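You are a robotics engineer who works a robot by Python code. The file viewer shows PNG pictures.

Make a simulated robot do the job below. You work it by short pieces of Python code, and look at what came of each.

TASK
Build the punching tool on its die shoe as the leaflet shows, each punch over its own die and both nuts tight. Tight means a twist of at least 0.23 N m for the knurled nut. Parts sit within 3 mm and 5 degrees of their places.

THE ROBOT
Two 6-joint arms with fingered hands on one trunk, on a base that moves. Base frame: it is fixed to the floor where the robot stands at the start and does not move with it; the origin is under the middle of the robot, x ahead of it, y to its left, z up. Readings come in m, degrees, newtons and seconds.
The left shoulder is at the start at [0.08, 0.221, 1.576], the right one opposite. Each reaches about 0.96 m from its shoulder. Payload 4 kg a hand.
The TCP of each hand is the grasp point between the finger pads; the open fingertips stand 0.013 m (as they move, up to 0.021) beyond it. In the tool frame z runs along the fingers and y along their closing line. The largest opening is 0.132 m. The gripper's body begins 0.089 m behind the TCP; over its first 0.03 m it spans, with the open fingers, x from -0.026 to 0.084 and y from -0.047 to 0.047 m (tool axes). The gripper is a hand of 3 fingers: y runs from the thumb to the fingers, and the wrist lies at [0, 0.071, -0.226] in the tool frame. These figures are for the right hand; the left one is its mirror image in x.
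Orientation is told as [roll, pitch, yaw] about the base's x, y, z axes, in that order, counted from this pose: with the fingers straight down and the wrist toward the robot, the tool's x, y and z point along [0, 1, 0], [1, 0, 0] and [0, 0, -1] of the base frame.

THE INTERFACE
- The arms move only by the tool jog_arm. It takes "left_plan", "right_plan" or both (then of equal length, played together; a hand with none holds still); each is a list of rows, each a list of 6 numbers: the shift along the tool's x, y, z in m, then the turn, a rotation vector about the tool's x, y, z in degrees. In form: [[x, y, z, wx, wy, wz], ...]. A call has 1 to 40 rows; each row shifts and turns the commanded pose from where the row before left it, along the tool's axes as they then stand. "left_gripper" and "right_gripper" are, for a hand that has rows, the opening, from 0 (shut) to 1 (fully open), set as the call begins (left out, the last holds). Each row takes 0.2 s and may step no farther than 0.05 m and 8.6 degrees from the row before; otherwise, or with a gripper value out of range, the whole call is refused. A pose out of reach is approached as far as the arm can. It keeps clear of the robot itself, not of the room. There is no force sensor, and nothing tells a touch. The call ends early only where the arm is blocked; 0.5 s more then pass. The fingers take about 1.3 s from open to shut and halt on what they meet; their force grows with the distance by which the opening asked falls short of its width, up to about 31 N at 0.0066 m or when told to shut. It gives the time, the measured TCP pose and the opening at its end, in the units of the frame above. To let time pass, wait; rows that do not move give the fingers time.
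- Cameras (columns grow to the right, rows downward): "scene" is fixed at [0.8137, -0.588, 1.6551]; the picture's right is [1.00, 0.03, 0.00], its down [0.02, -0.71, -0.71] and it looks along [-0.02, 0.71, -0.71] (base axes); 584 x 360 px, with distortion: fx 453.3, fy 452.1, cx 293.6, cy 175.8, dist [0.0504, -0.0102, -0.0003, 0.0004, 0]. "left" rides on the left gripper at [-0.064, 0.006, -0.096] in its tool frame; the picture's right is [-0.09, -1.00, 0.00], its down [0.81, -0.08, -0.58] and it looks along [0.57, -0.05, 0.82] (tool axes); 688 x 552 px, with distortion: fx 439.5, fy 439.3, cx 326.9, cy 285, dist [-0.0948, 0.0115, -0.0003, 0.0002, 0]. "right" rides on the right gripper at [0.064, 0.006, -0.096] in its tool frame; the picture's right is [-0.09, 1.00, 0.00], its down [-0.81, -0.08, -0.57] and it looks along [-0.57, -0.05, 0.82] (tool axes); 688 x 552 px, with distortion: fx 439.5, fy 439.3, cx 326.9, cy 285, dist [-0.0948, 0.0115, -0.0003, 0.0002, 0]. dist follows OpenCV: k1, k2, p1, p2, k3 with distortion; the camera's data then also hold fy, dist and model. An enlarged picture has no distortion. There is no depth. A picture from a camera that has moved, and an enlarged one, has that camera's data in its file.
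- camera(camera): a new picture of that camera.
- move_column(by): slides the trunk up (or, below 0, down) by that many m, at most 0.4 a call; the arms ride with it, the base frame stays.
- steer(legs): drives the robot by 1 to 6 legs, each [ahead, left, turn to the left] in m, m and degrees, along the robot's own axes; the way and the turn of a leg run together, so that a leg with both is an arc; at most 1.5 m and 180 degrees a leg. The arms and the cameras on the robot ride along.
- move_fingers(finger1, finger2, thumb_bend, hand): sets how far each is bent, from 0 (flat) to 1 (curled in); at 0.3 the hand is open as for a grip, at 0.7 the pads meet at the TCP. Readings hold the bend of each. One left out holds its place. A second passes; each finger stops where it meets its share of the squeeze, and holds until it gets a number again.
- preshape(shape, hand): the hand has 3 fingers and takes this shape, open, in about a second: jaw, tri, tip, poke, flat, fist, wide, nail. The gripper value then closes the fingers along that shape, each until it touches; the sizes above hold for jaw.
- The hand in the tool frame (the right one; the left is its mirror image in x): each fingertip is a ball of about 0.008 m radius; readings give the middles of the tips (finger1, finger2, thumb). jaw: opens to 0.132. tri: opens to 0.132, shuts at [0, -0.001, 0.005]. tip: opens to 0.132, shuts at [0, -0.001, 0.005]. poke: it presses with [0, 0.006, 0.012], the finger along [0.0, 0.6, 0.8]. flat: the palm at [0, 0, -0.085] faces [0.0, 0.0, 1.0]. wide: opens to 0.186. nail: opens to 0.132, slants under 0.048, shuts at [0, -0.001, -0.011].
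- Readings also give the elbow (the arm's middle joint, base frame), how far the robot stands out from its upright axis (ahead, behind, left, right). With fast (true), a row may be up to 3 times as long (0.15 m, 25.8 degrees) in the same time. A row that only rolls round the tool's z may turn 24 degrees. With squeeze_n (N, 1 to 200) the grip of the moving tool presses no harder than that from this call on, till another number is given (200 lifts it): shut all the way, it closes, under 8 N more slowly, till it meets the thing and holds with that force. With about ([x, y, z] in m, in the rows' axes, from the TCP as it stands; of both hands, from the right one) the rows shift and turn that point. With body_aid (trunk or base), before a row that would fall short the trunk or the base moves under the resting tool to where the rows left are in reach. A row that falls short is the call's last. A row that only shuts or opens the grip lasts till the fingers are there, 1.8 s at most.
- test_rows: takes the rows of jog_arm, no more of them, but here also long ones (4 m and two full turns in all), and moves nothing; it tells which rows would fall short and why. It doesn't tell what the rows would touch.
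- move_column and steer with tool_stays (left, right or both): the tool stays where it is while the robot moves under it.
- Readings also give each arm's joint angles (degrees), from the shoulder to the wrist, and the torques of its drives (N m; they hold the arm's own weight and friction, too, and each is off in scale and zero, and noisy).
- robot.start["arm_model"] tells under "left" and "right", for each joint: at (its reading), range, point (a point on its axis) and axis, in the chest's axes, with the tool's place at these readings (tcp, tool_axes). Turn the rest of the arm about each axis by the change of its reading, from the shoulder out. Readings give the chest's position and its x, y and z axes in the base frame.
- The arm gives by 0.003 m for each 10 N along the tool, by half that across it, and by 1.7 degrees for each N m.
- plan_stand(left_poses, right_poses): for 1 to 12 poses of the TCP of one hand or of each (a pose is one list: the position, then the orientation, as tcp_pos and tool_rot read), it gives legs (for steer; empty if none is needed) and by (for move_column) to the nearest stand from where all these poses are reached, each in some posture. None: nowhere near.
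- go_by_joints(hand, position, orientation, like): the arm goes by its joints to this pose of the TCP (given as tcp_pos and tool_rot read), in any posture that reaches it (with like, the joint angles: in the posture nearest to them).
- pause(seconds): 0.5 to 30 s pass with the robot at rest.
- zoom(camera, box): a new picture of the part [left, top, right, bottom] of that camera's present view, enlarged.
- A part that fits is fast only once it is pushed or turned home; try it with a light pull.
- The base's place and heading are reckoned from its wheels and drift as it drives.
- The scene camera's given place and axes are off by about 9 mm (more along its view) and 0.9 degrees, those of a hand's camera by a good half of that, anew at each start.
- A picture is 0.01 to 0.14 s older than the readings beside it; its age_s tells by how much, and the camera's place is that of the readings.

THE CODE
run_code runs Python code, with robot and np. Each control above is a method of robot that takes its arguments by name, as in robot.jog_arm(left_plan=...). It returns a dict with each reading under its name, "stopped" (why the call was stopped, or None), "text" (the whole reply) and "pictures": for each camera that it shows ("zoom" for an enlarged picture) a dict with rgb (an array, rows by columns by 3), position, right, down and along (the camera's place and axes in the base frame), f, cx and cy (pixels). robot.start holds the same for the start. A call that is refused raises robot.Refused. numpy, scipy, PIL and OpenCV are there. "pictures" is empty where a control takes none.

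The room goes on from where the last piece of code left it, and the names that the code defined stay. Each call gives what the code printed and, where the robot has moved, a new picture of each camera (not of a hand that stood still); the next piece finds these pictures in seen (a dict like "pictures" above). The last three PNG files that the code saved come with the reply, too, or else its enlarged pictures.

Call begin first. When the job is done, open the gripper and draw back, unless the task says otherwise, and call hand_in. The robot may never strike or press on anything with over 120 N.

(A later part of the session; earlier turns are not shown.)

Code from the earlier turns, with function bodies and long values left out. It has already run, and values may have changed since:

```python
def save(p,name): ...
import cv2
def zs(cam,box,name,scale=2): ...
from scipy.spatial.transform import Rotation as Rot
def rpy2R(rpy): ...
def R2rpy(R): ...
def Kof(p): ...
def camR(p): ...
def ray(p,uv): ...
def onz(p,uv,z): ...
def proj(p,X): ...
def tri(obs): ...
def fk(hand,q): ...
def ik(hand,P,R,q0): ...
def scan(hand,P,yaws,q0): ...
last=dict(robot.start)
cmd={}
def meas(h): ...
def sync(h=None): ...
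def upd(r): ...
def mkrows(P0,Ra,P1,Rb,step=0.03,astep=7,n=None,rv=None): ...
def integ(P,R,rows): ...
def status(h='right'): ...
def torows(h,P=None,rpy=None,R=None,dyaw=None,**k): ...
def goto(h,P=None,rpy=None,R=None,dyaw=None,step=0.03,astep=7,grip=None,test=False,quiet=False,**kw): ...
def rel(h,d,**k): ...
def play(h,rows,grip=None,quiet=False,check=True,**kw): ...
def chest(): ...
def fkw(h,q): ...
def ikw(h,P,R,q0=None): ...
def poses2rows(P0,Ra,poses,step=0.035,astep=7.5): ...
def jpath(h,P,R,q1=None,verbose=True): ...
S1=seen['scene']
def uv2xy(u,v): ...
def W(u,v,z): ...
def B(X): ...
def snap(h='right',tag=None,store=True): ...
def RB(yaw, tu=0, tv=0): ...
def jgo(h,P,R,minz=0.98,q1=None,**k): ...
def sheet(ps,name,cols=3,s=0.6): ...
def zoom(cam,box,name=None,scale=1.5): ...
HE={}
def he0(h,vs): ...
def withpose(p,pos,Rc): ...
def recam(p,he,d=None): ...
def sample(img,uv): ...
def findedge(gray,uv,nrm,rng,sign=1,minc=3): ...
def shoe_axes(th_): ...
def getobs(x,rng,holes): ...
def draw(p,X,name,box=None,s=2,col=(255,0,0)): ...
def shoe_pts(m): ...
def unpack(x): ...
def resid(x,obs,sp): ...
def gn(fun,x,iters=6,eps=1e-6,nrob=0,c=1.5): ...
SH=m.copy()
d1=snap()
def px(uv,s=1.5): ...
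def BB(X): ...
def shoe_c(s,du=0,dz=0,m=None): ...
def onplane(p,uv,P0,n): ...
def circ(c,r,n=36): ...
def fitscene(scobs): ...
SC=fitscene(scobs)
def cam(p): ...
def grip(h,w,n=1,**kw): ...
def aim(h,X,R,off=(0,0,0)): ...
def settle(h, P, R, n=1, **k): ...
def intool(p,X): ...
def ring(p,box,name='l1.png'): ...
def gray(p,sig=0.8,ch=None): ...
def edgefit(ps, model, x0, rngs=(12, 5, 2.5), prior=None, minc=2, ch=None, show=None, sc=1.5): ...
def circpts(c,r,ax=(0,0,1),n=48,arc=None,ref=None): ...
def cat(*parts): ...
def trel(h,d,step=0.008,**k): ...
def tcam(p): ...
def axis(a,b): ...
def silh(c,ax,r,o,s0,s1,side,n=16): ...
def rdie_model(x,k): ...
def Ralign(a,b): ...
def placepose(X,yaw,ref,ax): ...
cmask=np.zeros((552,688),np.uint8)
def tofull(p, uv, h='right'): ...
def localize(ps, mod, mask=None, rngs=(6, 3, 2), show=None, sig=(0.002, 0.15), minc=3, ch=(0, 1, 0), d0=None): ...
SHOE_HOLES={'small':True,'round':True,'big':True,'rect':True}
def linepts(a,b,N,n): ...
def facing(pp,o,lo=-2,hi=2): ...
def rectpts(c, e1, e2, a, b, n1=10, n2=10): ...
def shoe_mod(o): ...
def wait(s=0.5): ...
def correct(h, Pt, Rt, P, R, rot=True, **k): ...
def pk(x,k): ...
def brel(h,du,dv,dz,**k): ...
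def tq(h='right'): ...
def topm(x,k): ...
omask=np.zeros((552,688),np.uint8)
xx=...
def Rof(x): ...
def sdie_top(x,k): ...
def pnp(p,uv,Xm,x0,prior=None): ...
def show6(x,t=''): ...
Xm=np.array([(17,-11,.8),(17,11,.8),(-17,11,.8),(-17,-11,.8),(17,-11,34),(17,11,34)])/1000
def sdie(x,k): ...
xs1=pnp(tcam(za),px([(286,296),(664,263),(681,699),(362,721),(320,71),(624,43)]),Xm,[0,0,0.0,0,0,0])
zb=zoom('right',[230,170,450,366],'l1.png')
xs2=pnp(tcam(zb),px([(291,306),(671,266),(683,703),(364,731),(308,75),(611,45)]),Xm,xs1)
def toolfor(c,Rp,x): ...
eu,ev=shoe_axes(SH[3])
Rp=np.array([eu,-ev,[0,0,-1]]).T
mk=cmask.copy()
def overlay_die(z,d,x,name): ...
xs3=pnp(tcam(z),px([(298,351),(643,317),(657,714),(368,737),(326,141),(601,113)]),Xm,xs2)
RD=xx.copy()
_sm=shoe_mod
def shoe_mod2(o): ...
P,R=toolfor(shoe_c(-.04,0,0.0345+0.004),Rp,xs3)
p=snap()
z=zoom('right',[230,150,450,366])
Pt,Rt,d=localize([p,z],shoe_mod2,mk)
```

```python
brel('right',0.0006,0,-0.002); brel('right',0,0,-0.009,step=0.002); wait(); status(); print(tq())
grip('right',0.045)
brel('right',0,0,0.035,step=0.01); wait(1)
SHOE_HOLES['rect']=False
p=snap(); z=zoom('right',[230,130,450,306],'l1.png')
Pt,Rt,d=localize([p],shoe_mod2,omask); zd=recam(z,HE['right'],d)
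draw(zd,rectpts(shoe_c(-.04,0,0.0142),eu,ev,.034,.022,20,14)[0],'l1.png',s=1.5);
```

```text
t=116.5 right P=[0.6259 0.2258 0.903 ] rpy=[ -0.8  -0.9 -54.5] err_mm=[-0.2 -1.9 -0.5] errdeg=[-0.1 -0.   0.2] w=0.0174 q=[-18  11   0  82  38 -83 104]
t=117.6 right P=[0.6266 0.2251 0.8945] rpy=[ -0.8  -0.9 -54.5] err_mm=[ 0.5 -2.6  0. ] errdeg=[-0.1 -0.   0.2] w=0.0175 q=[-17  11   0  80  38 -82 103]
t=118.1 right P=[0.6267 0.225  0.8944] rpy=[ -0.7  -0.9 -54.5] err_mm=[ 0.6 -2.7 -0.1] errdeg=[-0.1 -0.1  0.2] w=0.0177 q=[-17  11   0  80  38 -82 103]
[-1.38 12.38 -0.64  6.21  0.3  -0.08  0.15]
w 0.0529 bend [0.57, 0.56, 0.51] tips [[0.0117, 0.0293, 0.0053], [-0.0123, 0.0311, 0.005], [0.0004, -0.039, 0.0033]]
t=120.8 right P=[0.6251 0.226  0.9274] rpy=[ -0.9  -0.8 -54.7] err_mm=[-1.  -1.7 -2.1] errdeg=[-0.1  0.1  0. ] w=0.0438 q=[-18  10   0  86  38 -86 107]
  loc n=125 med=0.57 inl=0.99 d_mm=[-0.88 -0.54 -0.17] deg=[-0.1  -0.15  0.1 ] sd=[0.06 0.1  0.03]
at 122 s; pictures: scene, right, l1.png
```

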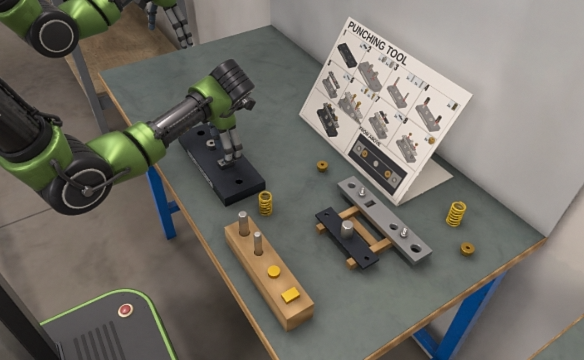

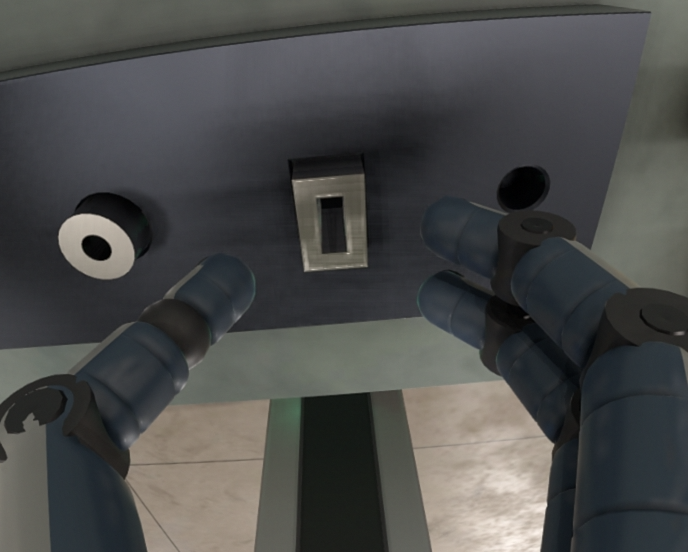

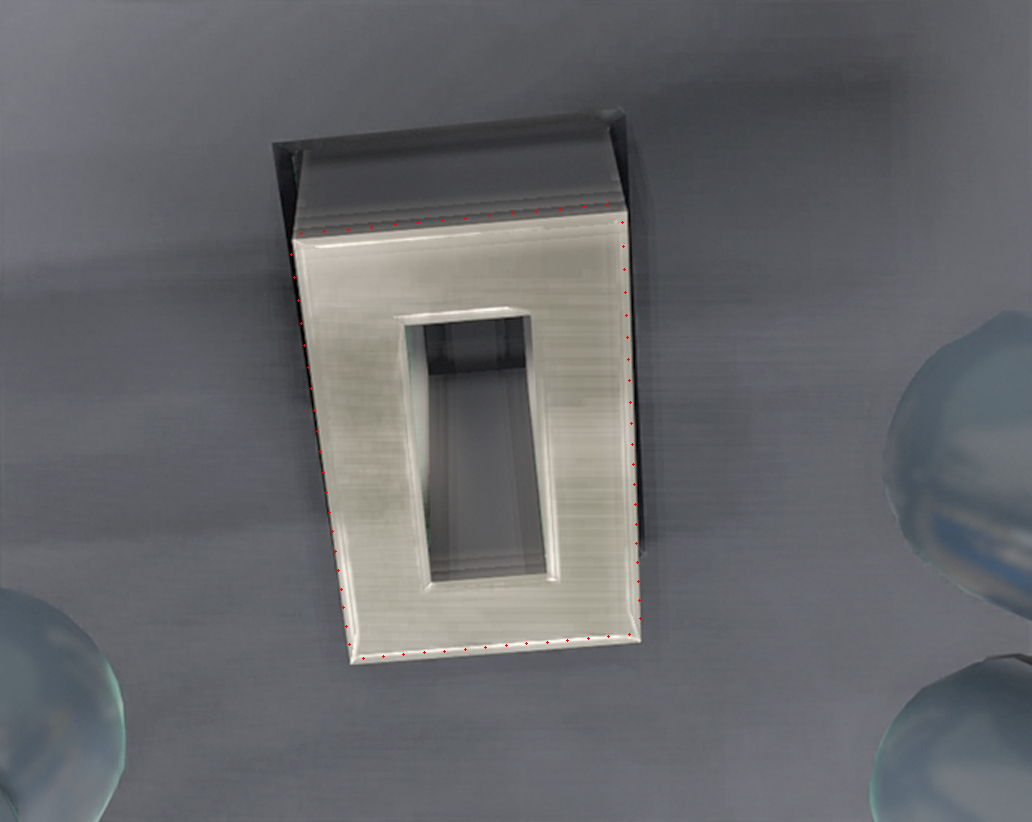

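```python
def jac(h):
    q=np.array(last[h+'_joint angles'],float); p0,r0,_=fkw(h,q); J=np.zeros((6,7))
    for i in (0,1,3,4,5,6):
        qq=q.copy();qq[i]+=0.01;p,r,_=fkw(h,qq); J[:3,i]=(p-p0)/np.radians(0.01); J[3:,i]=Rot.from_matrix(r@r0.T).as_rotvec()/np.radians(0.01)
    return J
def force(t0,h='right'):
    # force of the room on the hand, bench axes
    J=jac(h); dt=tq(h)-t0; w=np.array([1/.4,1/.5,0,1/.3,1/.12,1/.12,1/.1])
    F=-np.linalg.lstsq(J[:3].T*w[:,None],dt*w,rcond=None)[0]; return np.round(B(F),1)
def press(h,maxd,Fmax=18,step=0.002):
    t0=tq(h); d=0
    while d<maxd-1e-6:
        rel(h,[0,0,-step],quiet=True); d+=step
        F=force(t0,h); print(f'  d={d*1000:.0f} z={meas(h)[0][2]:.4f} ez={(meas(h)[0]-cmd[h][0])[2]*1000:.1f} F={F}')
        if F[2]>Fmax: break
    return d
grip('right',0,squeeze_n=10)
R=RB(-88.3); goto('right',shoe_c(-.04,0,0.015+0.013+0.004)+(cmd['right'][0]-Pt)*0,R=R,step=0.008); wait()
press('right',0.016)
brel('right',0,0,0.02,step=0.008)
```

```text
w 0.0 bend [0.72, 0.72, 0.72] tips [[0.0111, 0.0031, 0.004], [-0.0115, 0.002, 0.0046], [-0.0001, -0.005, 0.0027]]
t=125.2 right P=[0.6252 0.2239 0.9122] rpy=[  0.   -0.1 -54.8] err_mm=[ 0.3 -1.8  0.6] errdeg=[-0.1 -0.1  0. ] w=0.0000 q=[-17  10   0  84  38 -83 104]
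  d=2 z=0.9086 ez=-1.0 F=[-0.6 -0.5  1. ]
  d=4 z=0.9086 ez=1.0 F=[-1.1 -0.6  2.4]
  d=6 z=0.9081 ez=2.5 F=[ 0.1 -1.2  8.1]
  d=8 z=0.9078 ez=4.2 F=[-1.5 -2.7 11.5]
  d=10 z=0.9076 ez=6.0 F=[-2.6 -4.  14.5]
  d=12 z=0.9073 ez=7.7 F=[-3.3 -4.5 18.2]
t=129.3 right P=[0.6252 0.2241 0.9197] rpy=[  0.   -0.2 -54.9] err_mm=[ 0.3 -1.6  0.1] errdeg=[-0.2 -0.1 -0.1] w=0.0000 q=[-17  10   0  86  38 -84 105]
at 129 s; pictures: scene, right
```

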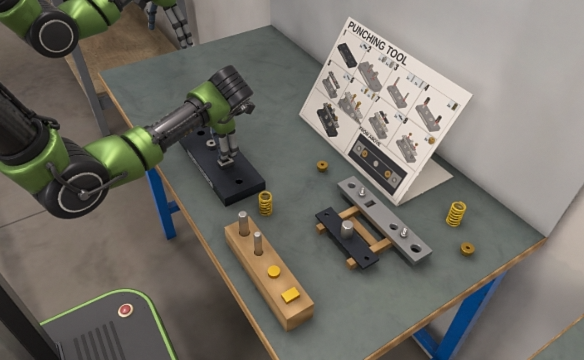

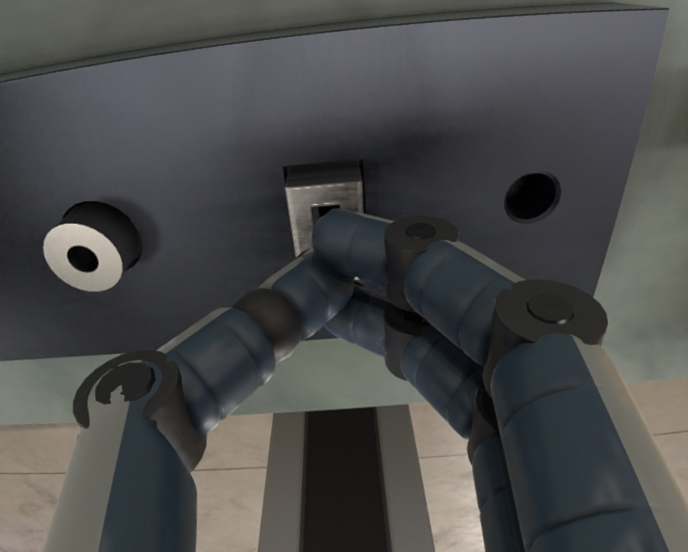

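```python
goto('right',shoe_c(.04,0,0.04),R=RB(-100),step=0.02)
goto('right',shoe_c(.04,0,0.015+0.013+0.004),step=0.008); wait()
press('right',0.016)
brel('right',0,0,0.09,step=0.02)
grip('right',0.045)
goto('right',W(0.64,-0.30,1.02),R=RB(-120))
goto('right',W(0.62,-0.42,1.02),R=RB(-125)); wait()
e1=snap()
```

```text
t=131.1 right P=[0.5789 0.2918 0.9176] rpy=[  0.   -0.1 -66.6] err_mm=[ 0.1  0.7 -2. ] errdeg=[-0.1 -0.  -0.1] w=0.0000 q=[-27  12   0  82  33 -70 123]
t=132.6 right P=[0.579  0.2902 0.9119] rpy=[  0.   -0.1 -66.6] err_mm=[ 0.2 -0.9  0.3] errdeg=[-0.1 -0.  -0.1] w=0.0000 q=[-28  12   0  81  33 -69 122]
  d=2 z=0.9093 ez=-0.3 F=[-0.5 -1.1  1.4]
  d=4 z=0.9082 ez=0.6 F=[-0.3 -0.5  1.5]
  d=6 z=0.9079 ez=2.3 F=[-1.2 -0.3  6.4]
  d=8 z=0.9078 ez=4.2 F=[-0.8 -1.7 11.4]
  d=10 z=0.9077 ez=6.1 F=[-1.6 -2.8 14.8]
  d=12 z=0.9071 ez=7.5 F=[-2.4 -2.7 19.9]
t=137.4 right P=[0.5797 0.2905 0.9872] rpy=[  0.1   0.1 -66.6] err_mm=[ 0.9 -0.6 -2.4] errdeg=[ 0.1 -0.1 -0.1] w=0.0000 q=[-27  13   0  93  31 -80 129]
w 0.0438 bend [0.57, 0.57, 0.57] tips [[0.0126, 0.0302, 0.0056], [-0.0117, 0.0297, 0.0048], [0.0004, -0.0307, 0.0033]]
t=140.7 right P=[0.699  0.1013 1.0205] rpy=[ -0.2   0.2 -86.4] err_mm=[-0.3 -1.8  0.5] errdeg=[0.2 0.2 0.1] w=0.0439 q=[  1   2   0 112  34 -91 127]
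t=143.0 right P=[ 0.7485 -0.0087  1.0208] rpy=[ -0.3  -0.1 -91.4] err_mm=[-0.3 -0.7  0.8] errdeg=[-0.1  0.3  0.1] w=0.0439 q=[ 18   2   0 112  39 -98 118]
at 143 s; pictures: scene, right
```

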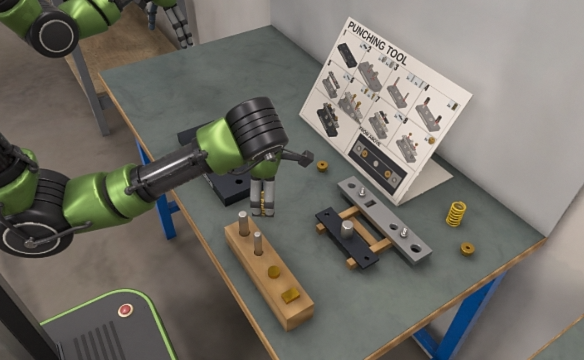

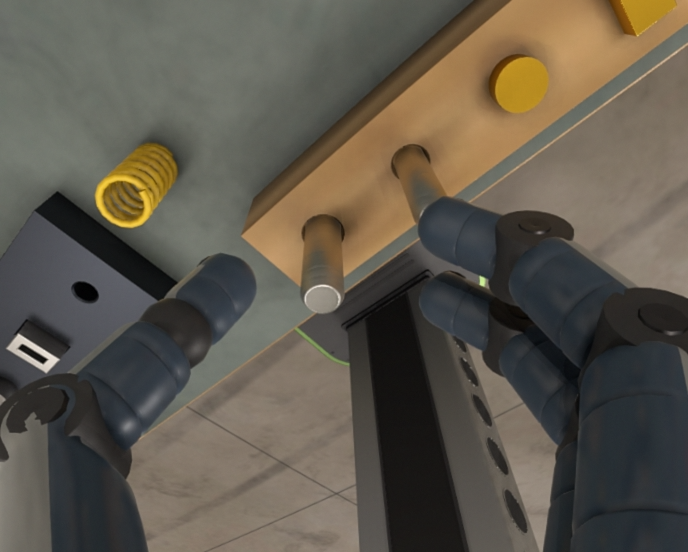

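```python
z1=zoom('right',[260,130,480,326],'l1.png'); z2=zoom('scene',[215,195,315,310],'l2.png',scale=2); z3=zoom('right',[70,120,210,240],'l3.png')
```

```text
at 143 s; pictures: l1.png, l2.png, l3.png
```

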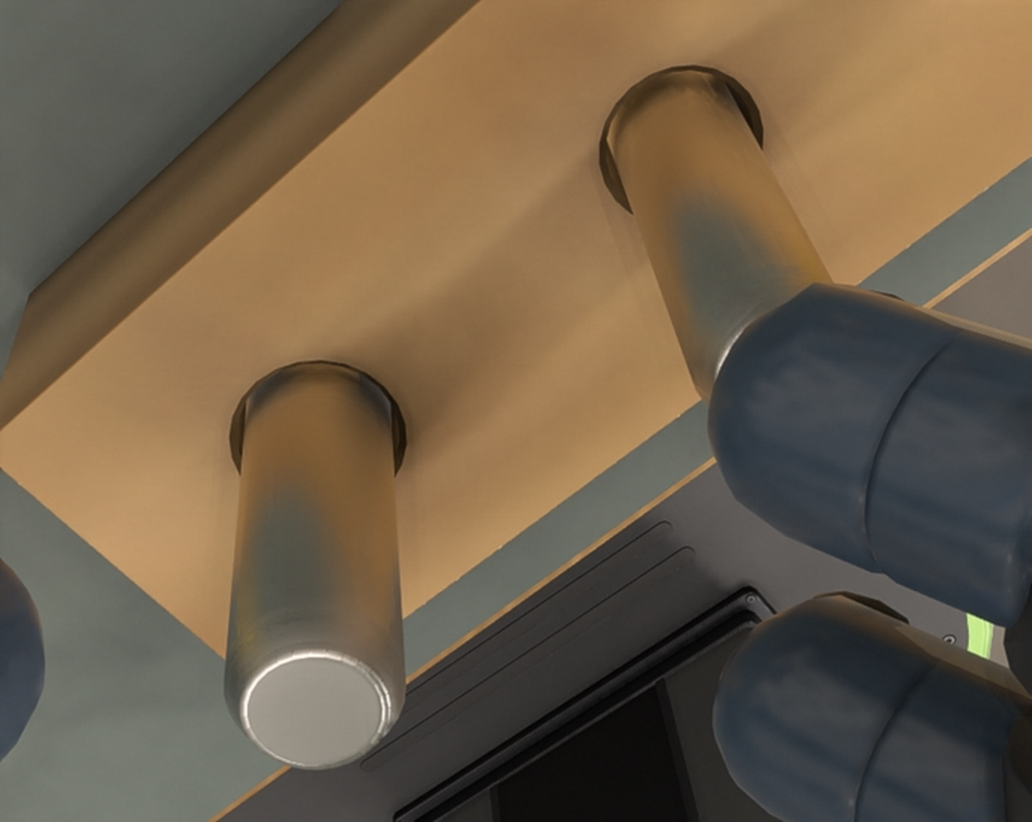

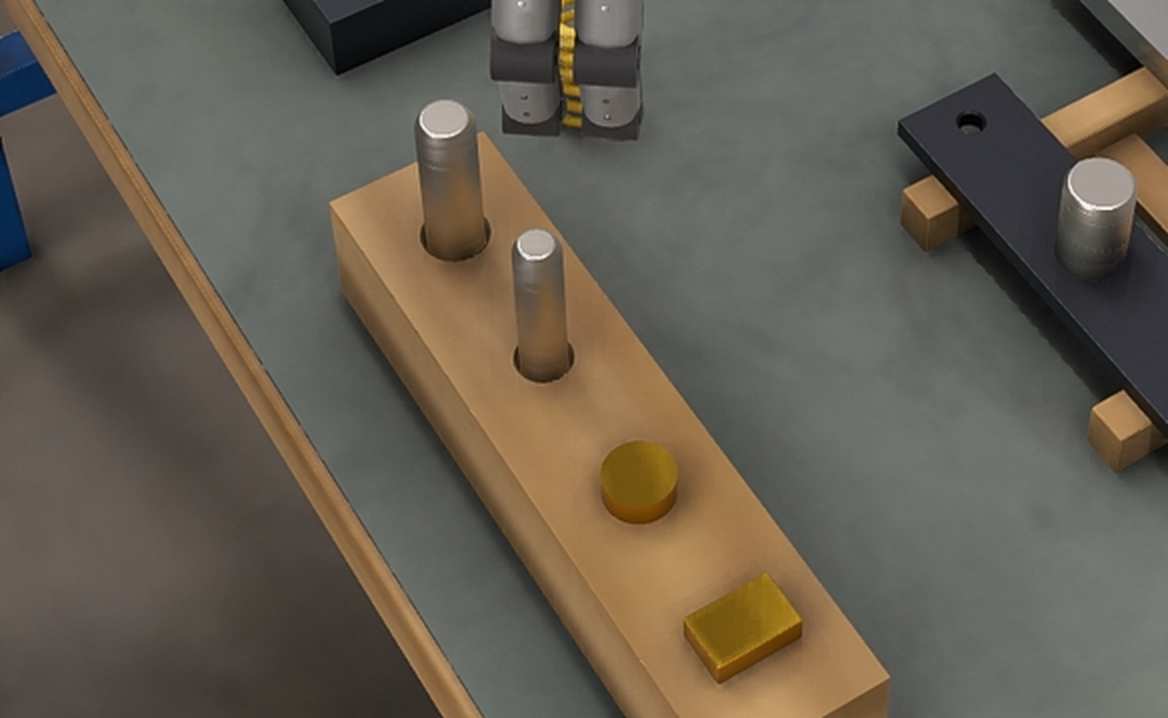

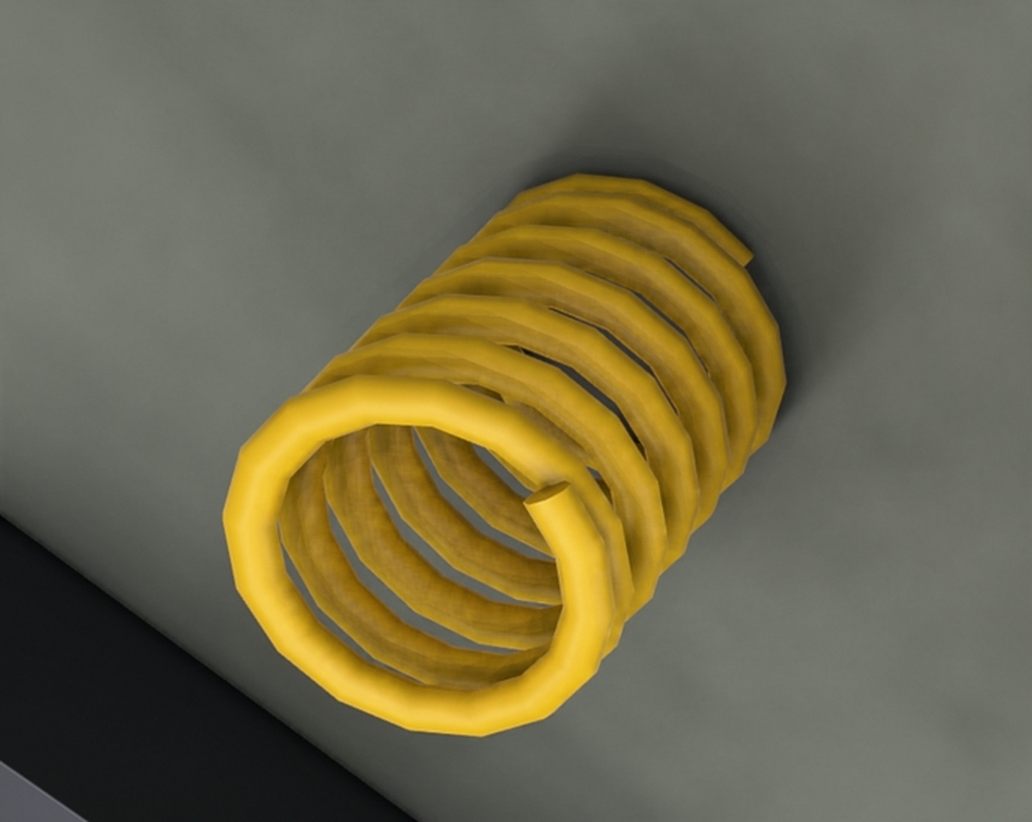

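```python
X,e=tri([(cam(z1),px((314,710))),(cam(z2),px((443,119),2))]); print('big top',B(X),e); PB=X
X,e=tri([(cam(z1),px((318,437))),(cam(z2),px((455,237),2))]); print('big hole',B(X),e)
X,e=tri([(cam(z1),px((682,143))),(cam(z2),px((544,360),2))]); print('small hole',B(X),e)
X,e=tri([(cam(d1),(198,528)),(cam(z2),px((536,245),2))]); print('small top',B(X),e); PS=X
X,e=tri([(cam(e1),(519,85)),(cam(z2),px((639,473),2))]); print('round punch top',B(X),e); PR=X
print('rect punch',BB(onz(cam(z2),px([(684,622),(765,574),(801,619),(719,668)],2),X[2])))
X,e=tri([(cam(z3),px((420,556))),(cam(S1),(265,196))]); print('spring top',B(X),e); SP1=X
print('spring bottom',BB(onz(cam(z3),px([(632,325)]),0.852)))
print(BB(onz(cam(z3),px([(224,520),(606,590),(278,525),(562,585)]),X[2])))
print(BB(onz(cam(z1),px([(247,710),(382,710)]),PB[2])))
```

```text
big top [ 0.5841 -0.3853  0.9605] [array([ 1.9, -4. ]), array([-0.7, -0.9])]
big hole [ 0.5836 -0.3849  0.8991] [array([ 1.1, -3.3]), array([-0.8, -0.7])]
small hole [ 0.5856 -0.4452  0.8995] [array([ 0.7, -3. ]), array([-0.7, -0.4])]
small top [ 0.5856 -0.4473  0.9608] [array([-0.9,  0.6]), array([-0.1,  0.9])]
round punch top [ 0.5882 -0.5042  0.9091] [array([ 0.2, -1. ]), array([-0.7, -0.2])]
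rect punch [[ 0.5747 -0.5566  0.9091]
 [ 0.6037 -0.555   0.9091]
 [ 0.605  -0.5735  0.9091]
 [ 0.5759 -0.575   0.9091]]
spring top [ 0.6693 -0.3189  0.9038] [array([ 0.8, -1.7]), array([-0.1, -0.1])]
spring bottom [[ 0.6692 -0.3189  0.852 ]]
[[ 0.6812 -0.3094  0.9038]
 [ 0.6578 -0.3275  0.9038]
 [ 0.6782 -0.3123  0.9038]
 [ 0.6603 -0.3252  0.9038]]
[[ 0.5883 -0.3791  0.9605]
 [ 0.5789 -0.3901  0.9605]]
at 143 s; pictures: none, as the robot has not moved
```

```python
Rg=RB(-165)
goto('right',aim('right',np.r_[PB[:2],1.0],Rg,(0,0.002,0)),R=Rg)
goto('right',aim('right',np.r_[PB[:2],0.98],Rg,(0,0.002,0)),R=Rg,step=0.01); wait(1)
z=zoom('right',[230,140,450,316])
def cyl_model(r,s0,s1,rt=None,extra=None):
    def mod(x,k):
        c=x[:3];ax=axis(x[3],x[4]);o=HE['right'][0]
        parts=[silh(c,ax,r,o,s0,s1,1,24)+(0,),silh(c,ax,r,o,s0,s1,-1,24)+(0,)]
        if rt: parts.append(circpts(c,rt,ax)+(0,))
        return cat(*parts)
    return mod
x0=np.r_[intool(z,PB),0,0]; print(x0)
draw(tcam(z),cyl_model(0.01,0.008,0.058,0.0075)(x0,0)[0],'l1.png',s=1.5);
```

```text
t=145.5 right P=[0.7005 0.0006 1.0004] rpy=[  -0.1   -0.1 -131.5] err_mm=[-0.6 -1.9  0.4] errdeg=[-0.   0.1 -0. ] w=0.0439 q=[  9 -11   0 122  16 -74 157]
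t=146.4 right P=[0.6999 0.0009 0.9767] rpy=[  -0.1   -0.1 -131.5] err_mm=[-1.2 -1.6 -3.3] errdeg=[-0.   0.1 -0. ] w=0.0439 q=[  9 -12   0 119  16 -70 156]
[-0.0001  0.0001  0.0163  0.      0.    ]
at 147 s; pictures: scene, right, l1.png
```

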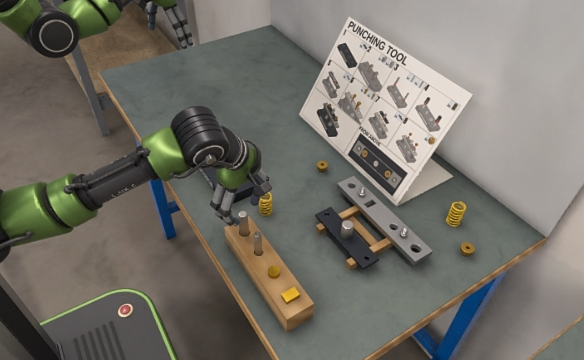

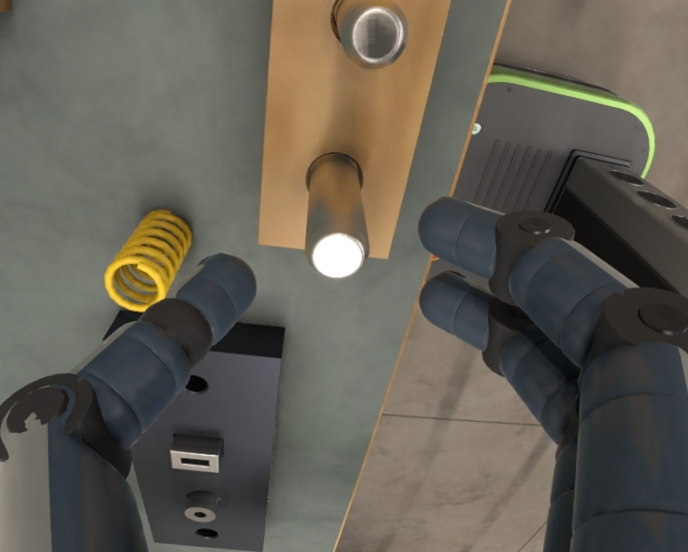

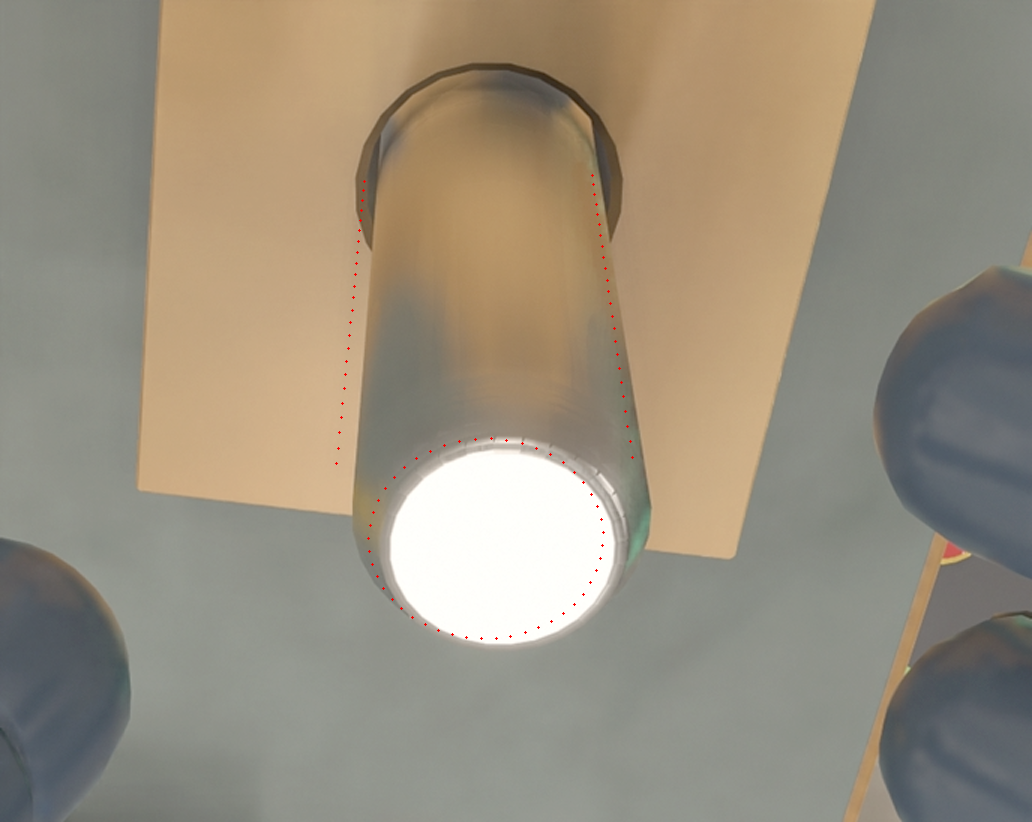

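```python
def pilfit(z,r,x0,s0=0.008,s1=0.055,rt=None,rngs=(16,6,3),show=None,zsig=0.003,tsig=0.05):
    pr=lambda x:np.r_[(x[:2]-x0[:2])/0.01,(x[2]-x0[2])/zsig,(x[3:]-x0[3:])/tsig]
    x=edgefit([tcam(z)],cyl_model(r,s0,s1,rt),x0,rngs=rngs,prior=pr,show=show); print(np.round(x[:3]*1000,2),np.round(np.degrees(x[3:]),2)); return x
x0[1]+=0.001; x0[0]-=0.0005
xp0=pilfit(z,0.00995,x0,rt=0.0072,show='l1.png',tsig=0.005)
trel('right',[xp0[0],xp0[1]-0.002,0]); trel('right',[0,0,xp0[2]+0.030],step=0.008); wait()
za=zoom('right',[230,140,480,420],'l2.png')
```

```text
fit n=96 med=0.30px inl=0.94
[-1.07  1.   16.52] [-0.69 -0.14]
t=148.1 right P=[0.7004 0.0029 0.979 ] rpy=[  -0.1   -0.1 -131.5] err_mm=[-0.5 -1.1 -1. ] errdeg=[-0.   0.1 -0. ] w=0.0439 q=[  8 -12   0 119  16 -70 156]
t=149.7 right P=[0.7005 0.0023 0.9319] rpy=[  -0.1   -0.1 -131.5] err_mm=[-0.4 -1.7 -1.6] errdeg=[-0.   0.1 -0. ] w=0.0439 q=[  8 -12   0 112  17 -63 154]
at 150 s; pictures: scene, right, l1.png, l2.png
```

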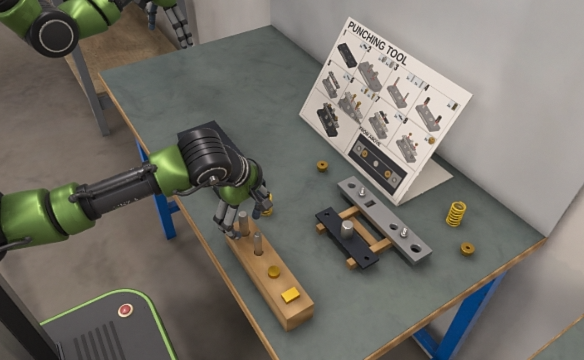

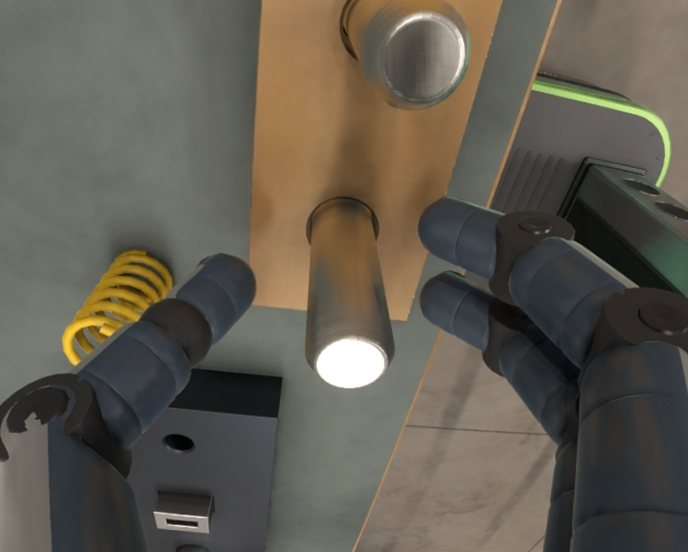

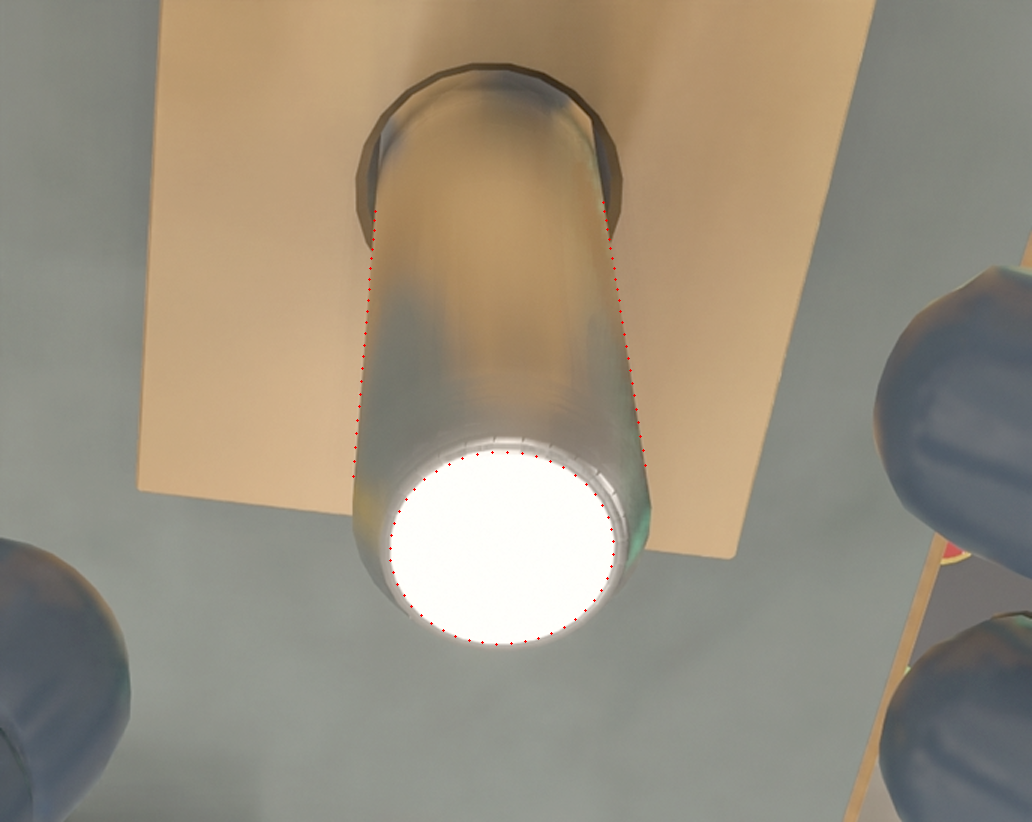

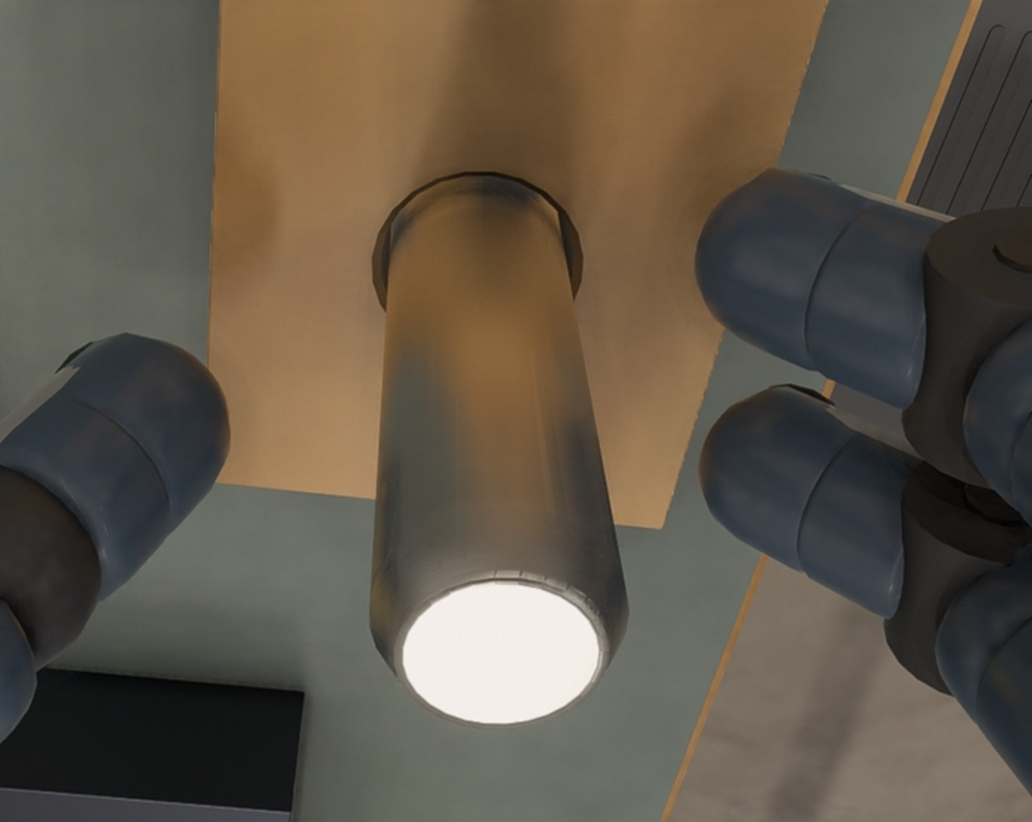

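```python
xp1=pilfit(za,0.00995,np.array([0,0.0025,-0.030,0,0]),rt=0.0072,tsig=0.01)
t0=tq(); grip('right',0,squeeze_n=25); wait(1); print(force(t0))
for i in range(4):
    brel('right',0,0,0.015,step=0.004,quiet=True); print(meas('right')[0],force(t0),last['right_grip_width'])
brel('right',0,0,0.015,step=0.005); wait(5)
print(last['right_fingertips'])
zb=zoom('right',[230,130,480,420],'l1.png'); zs_=zoom('scene',[200,150,300,260],'l2.png',scale=2)
```

```text
fit n=95 med=0.21px inl=0.98
[ -0.44   3.06 -28.18] [-0.58 -0.09]
w 0.011 bend [0.68, 0.65, 0.67] tips [[0.012, 0.011, 0.0044], [-0.0117, 0.0156, 0.0047], [0.0004, -0.0104, 0.0026]]
[-0.2 -0.1 -3.2]
[0.7003 0.0026 0.9486] [ 0.5  0.  -3.4] 0.0109
[0.7001 0.0023 0.9637] [ 0.7 -0.1 -3.6] 0.0109
[0.7015 0.0029 0.9777] [ 0.9  0.3 -4.1] 0.0109
[0.7015 0.0041 0.9945] [ 0.3  0.2 -2.8] 0.0107
t=160.5 right P=[0.701  0.0035 1.0079] rpy=[  -0.1    0.  -131.5] err_mm=[ 0.1 -0.5 -0.6] errdeg=[ 0.1  0.1 -0. ] w=0.0106 q=[  8 -11   0 123  16 -75 158]
[[0.0125, 0.0103, 0.0056], [-0.012, 0.015, 0.0039], [-0.0005, -0.0127, 0.0041]]
at 165 s; pictures: scene, right, l1.png, l2.png
```

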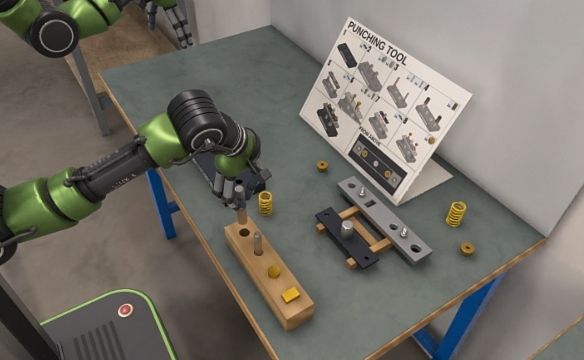

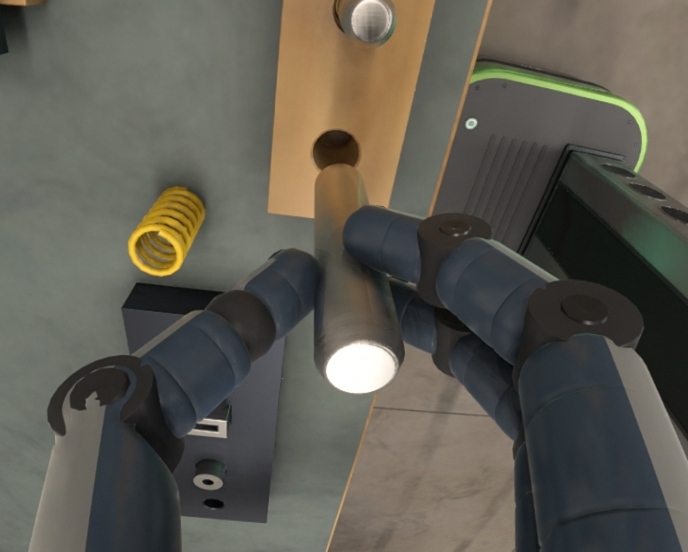

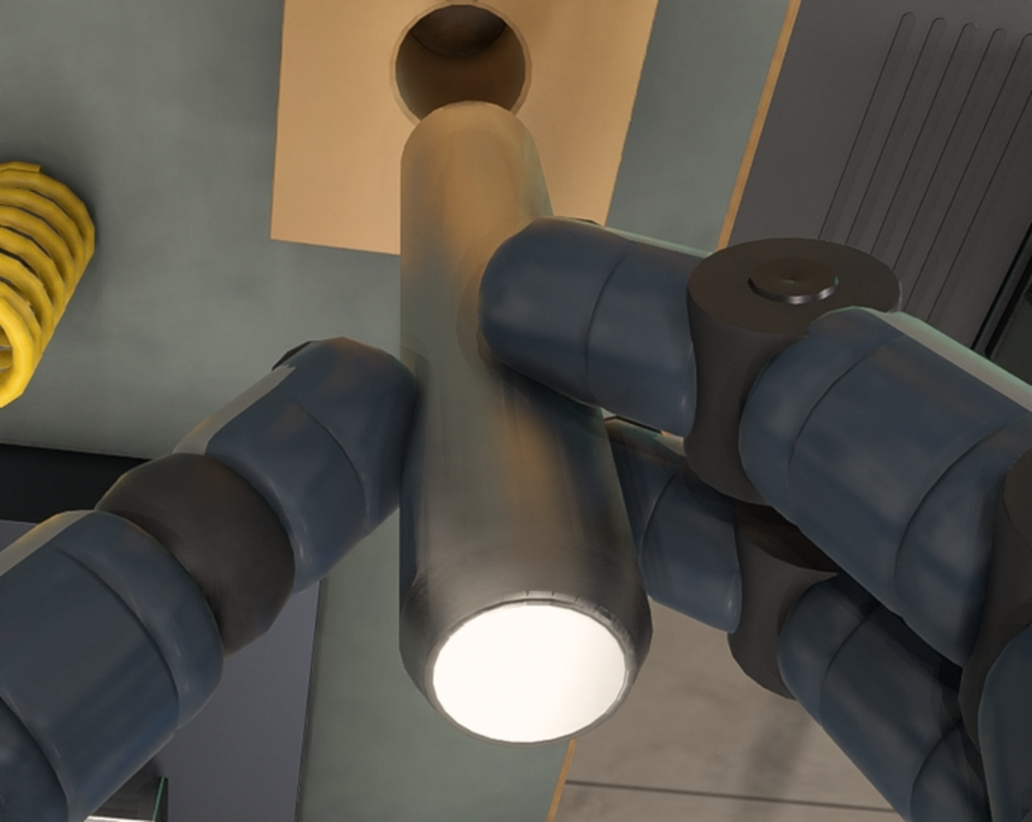

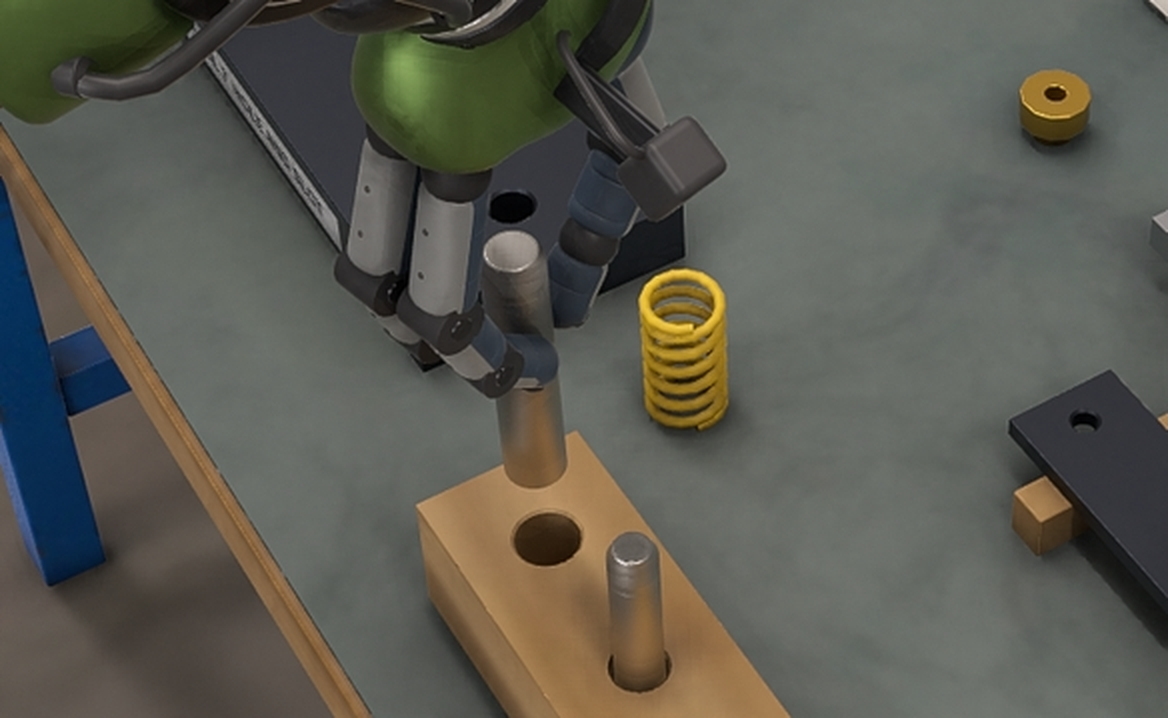

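```python
def scene_in_tool(p,h='right',pose=None):
    P,R=meas(h) if pose is None else pose; return withpose(p,R.T@(SC[0]-P),R.T@SC[1])
def sub(pp,i): return tuple(a[i] for a in pp)
def endarc(c,r,ax,o,half=75,n=24):
    d=o-c; return circpts(c,r,ax,n=n,arc=(-half,half),ref=d)
def pil2(r,rt,ps):
    def mod(x,k):
        c=x[:3].copy();ax=axis(x[3],x[4]);L=x[5];o=ps[k]['position']
        if k==1: c=c+x[6:9]
        if k==0:
            return cat(circpts(c,rt,ax)+(0,),silh(c,ax,r,o,.008,L-.003,1,30)+(0,),silh(c,ax,r,o,.008,L-.003,-1,30)+(0,),endarc(c+ax*L,r,ax,o)+(0,))
        return cat(circpts(c,rt,ax,n=24)+(0,),silh(c,ax,r,o,.008,L-.003,1,30)+(0,),silh(c,ax,r,o,.008,L-.003,-1,30)+(0,),endarc(c+ax*L,r,ax,o)+(0,))
    return mod
ps=[tcam(zb),scene_in_tool(zs_)]
top,e=tri([(ps[0],px((529,673))),(ps[1],px((511,252),2))]); bot,e2=tri([(ps[0],px((471,160))),(ps[1],px((535,464),2))]); print(top,e,bot,e2,np.linalg.norm(bot-top))
a=(bot-top)/(bot-top)[2]; x0=np.r_[top,a[:2],np.linalg.norm(bot-top),0,0,0]
pr=lambda x:np.r_[(x[:6]-x0[:6])/0.03,x[6:]/0.001]
xq=edgefit(ps,pil2(0.00995,0.0072,ps),x0,rngs=(8,4,2.5),prior=pr,show='l1.png'); print(xq[:3]*1000,np.degrees(xq[3:5]),xq[5:]*1000)
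```

```text
[ 0.0029  0.0055 -0.0313] [array([ 2.3, -9.7]), array([-0.5, -1.8])] [-0.0008  0.0028  0.0713] [array([-0.7, -1.2]), array([-0.4, -0.2])] 0.10274642596931721
  fit n=193 med=0.21px inl=0.93
[  1.0934   5.4685 -30.9466] [-1.8438 -1.5981] [101.9615   1.1395  -0.4976   0.8327]
at 165 s; pictures: l1.png
```

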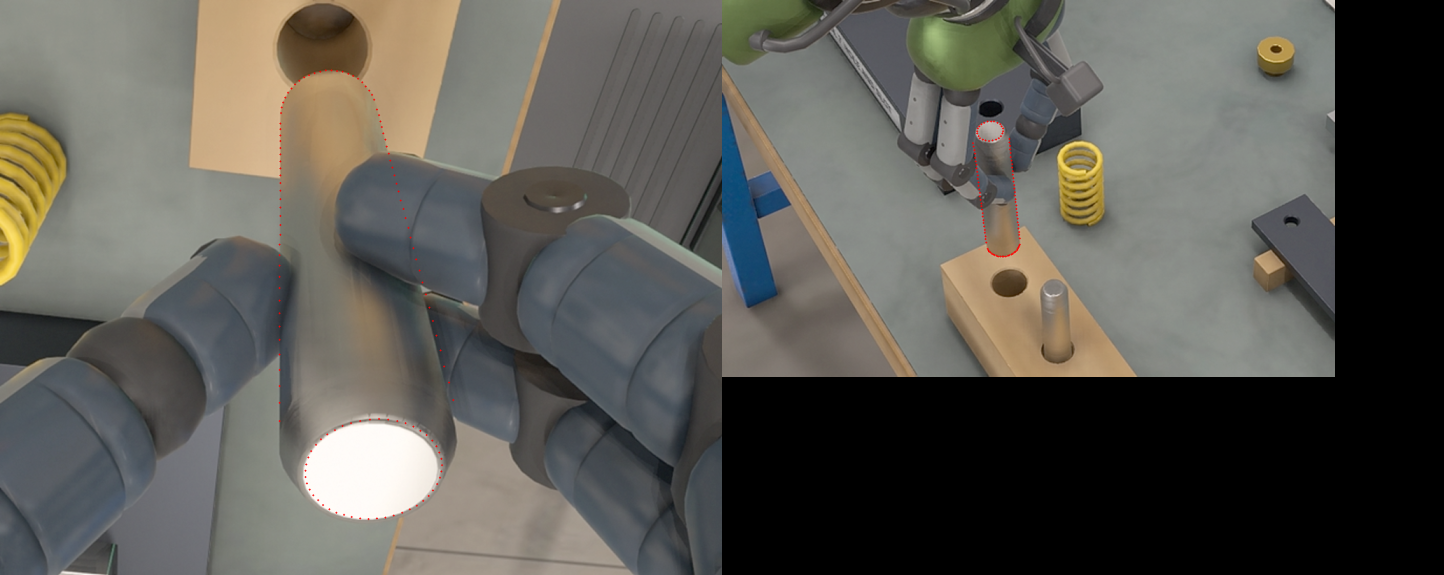

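```python
def pil2(r,rt,ps,tsg=-1):
    def mod(x,k):
        c=x[:3].copy();ax=axis(x[3],x[4]);L=x[5];o=ps[k]['position']
        if k==1: c=c+x[6:9]
        return cat(circpts(c,rt,ax,n=40 if k==0 else 20)+(tsg if k==0 else 0,),silh(c,ax,r,o,.008,L-.003,1,30)+(0,),silh(c,ax,r,o,.008,L-.003,-1,30)+(0,),endarc(c+ax*L,r,ax,o)+(0,))
    return mod
x0=xq.copy(); x0[:3]=[0.0,0.0052,-0.029]; x0[5]=0.1; x0[3]=np.radians(-1.2)
pr=lambda x:np.r_[(x[:6]-x0[:6])/0.03,x[6:]/0.001]
xq=edgefit(ps,pil2(0.00995,0.0072,ps),x0,rngs=(6,3,2),prior=pr); print(xq[:3]*1000,np.degrees(xq[3:5]),xq[5:]*1000)
ax=axis(xq[3],xq[4]); ref=xq[:3]+ax*xq[5]
goto('right',W(0.60,-0.36,1.025),R=RB(-150))
goto('right',W(0.64,-0.2,1.025),R=RB(-110))
P,R=placepose(shoe_c(.108,0,0.06),-90,ref,ax); goto('right',P,R=R)
P,R=placepose(shoe_c(.108,0,0.012),-90,ref,ax); goto('right',P,R=R,step=0.012); wait(1)
p=snap(); z=zoom('right',[230,120,480,420]); zs_=zoom('scene',[160,70,257,150])
mk=cmask.copy(); cv2.rectangle(mk,(305,160),(410,400),1,-1)
Pt,Rt,d=localize([p,z],shoe_mod2,mk,show=['l2.png'])
ps=[tcam(z),scene_in_tool(zs_,pose=(Pt,Rt))]; x0=xq.copy(); x0[6:]=0
pr=lambda x:np.r_[(x[:5]-x0[:5])/0.03,(x[5]-x0[5])/0.002,x[6:]/0.0004]
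xq=edgefit(ps,pil2(0.00995,0.0072,ps,0),x0,rngs=(8,4,2.5),prior=pr,show='l1.png'); print(xq[:3]*1000,np.degrees(xq[3:5]),xq[5:]*1000)
ax=axis(xq[3],xq[4]); ref=xq[:3]+ax*xq[5]; print('bottom rel hole',B(Pt+Rt@ref-shoe_c(.108))*1000,np.degrees(B(Rt@ax)))
```

```text
fit n=168 med=0.23px inl=0.99
[ -0.3423   5.1945 -28.6613] [-1.2565 -1.4595] [100.8112   1.2433  -0.8393   0.1397]
t=166.7 right P=[0.6989 0.0306 1.0231] rpy=[  -0.3    0.  -116.5] err_mm=[-0.1 -0.4 -1.9] errdeg=[0.1 0.3 0. ] w=0.0106 q=[  7  -7   0 122  23 -82 147]
t=168.6 right P=[0.6425 0.1868 1.022 ] rpy=[  0.2   0.  -76.6] err_mm=[-1.6  0.3 -3. ] errdeg=[ 0.  -0.2 -0.1] w=0.0106 q=[-14   6   0 108  32 -89 130]
t=170.6 right P=[0.5374 0.3497 1.0099] rpy=[  1.   -1.4 -56.4] err_mm=[-0.6 -1.2 -1.8] errdeg=[-0.1  0.2  0.1] w=0.0106 q=[-35  20   0  86  31 -82 127]
t=172.2 right P=[0.5372 0.3501 0.9644] rpy=[  1.   -1.4 -56.3] err_mm=[-0.8 -0.8  0.7] errdeg=[-0.1  0.2  0.2] w=0.0106 q=[-35  20   0  80  31 -76 123]
  loc n=182 med=0.59 inl=0.99 d_mm=[-1.99 -0.81  0.18] deg=[-0.01  0.02 -0.24] sd=[0.15 0.09 0.07]
  fit n=145 med=0.20px inl=0.94
[  0.2445   5.1147 -30.0486] [-1.8075 -1.2725] [101.1109  -0.1712  -0.0718  -0.0213]
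bottom rel hole [-3.3472 -0.2579 12.9209] [ -0.8328  -0.1241 -57.2896]
at 173 s; pictures: scene, right, l2.png, l1.png
```

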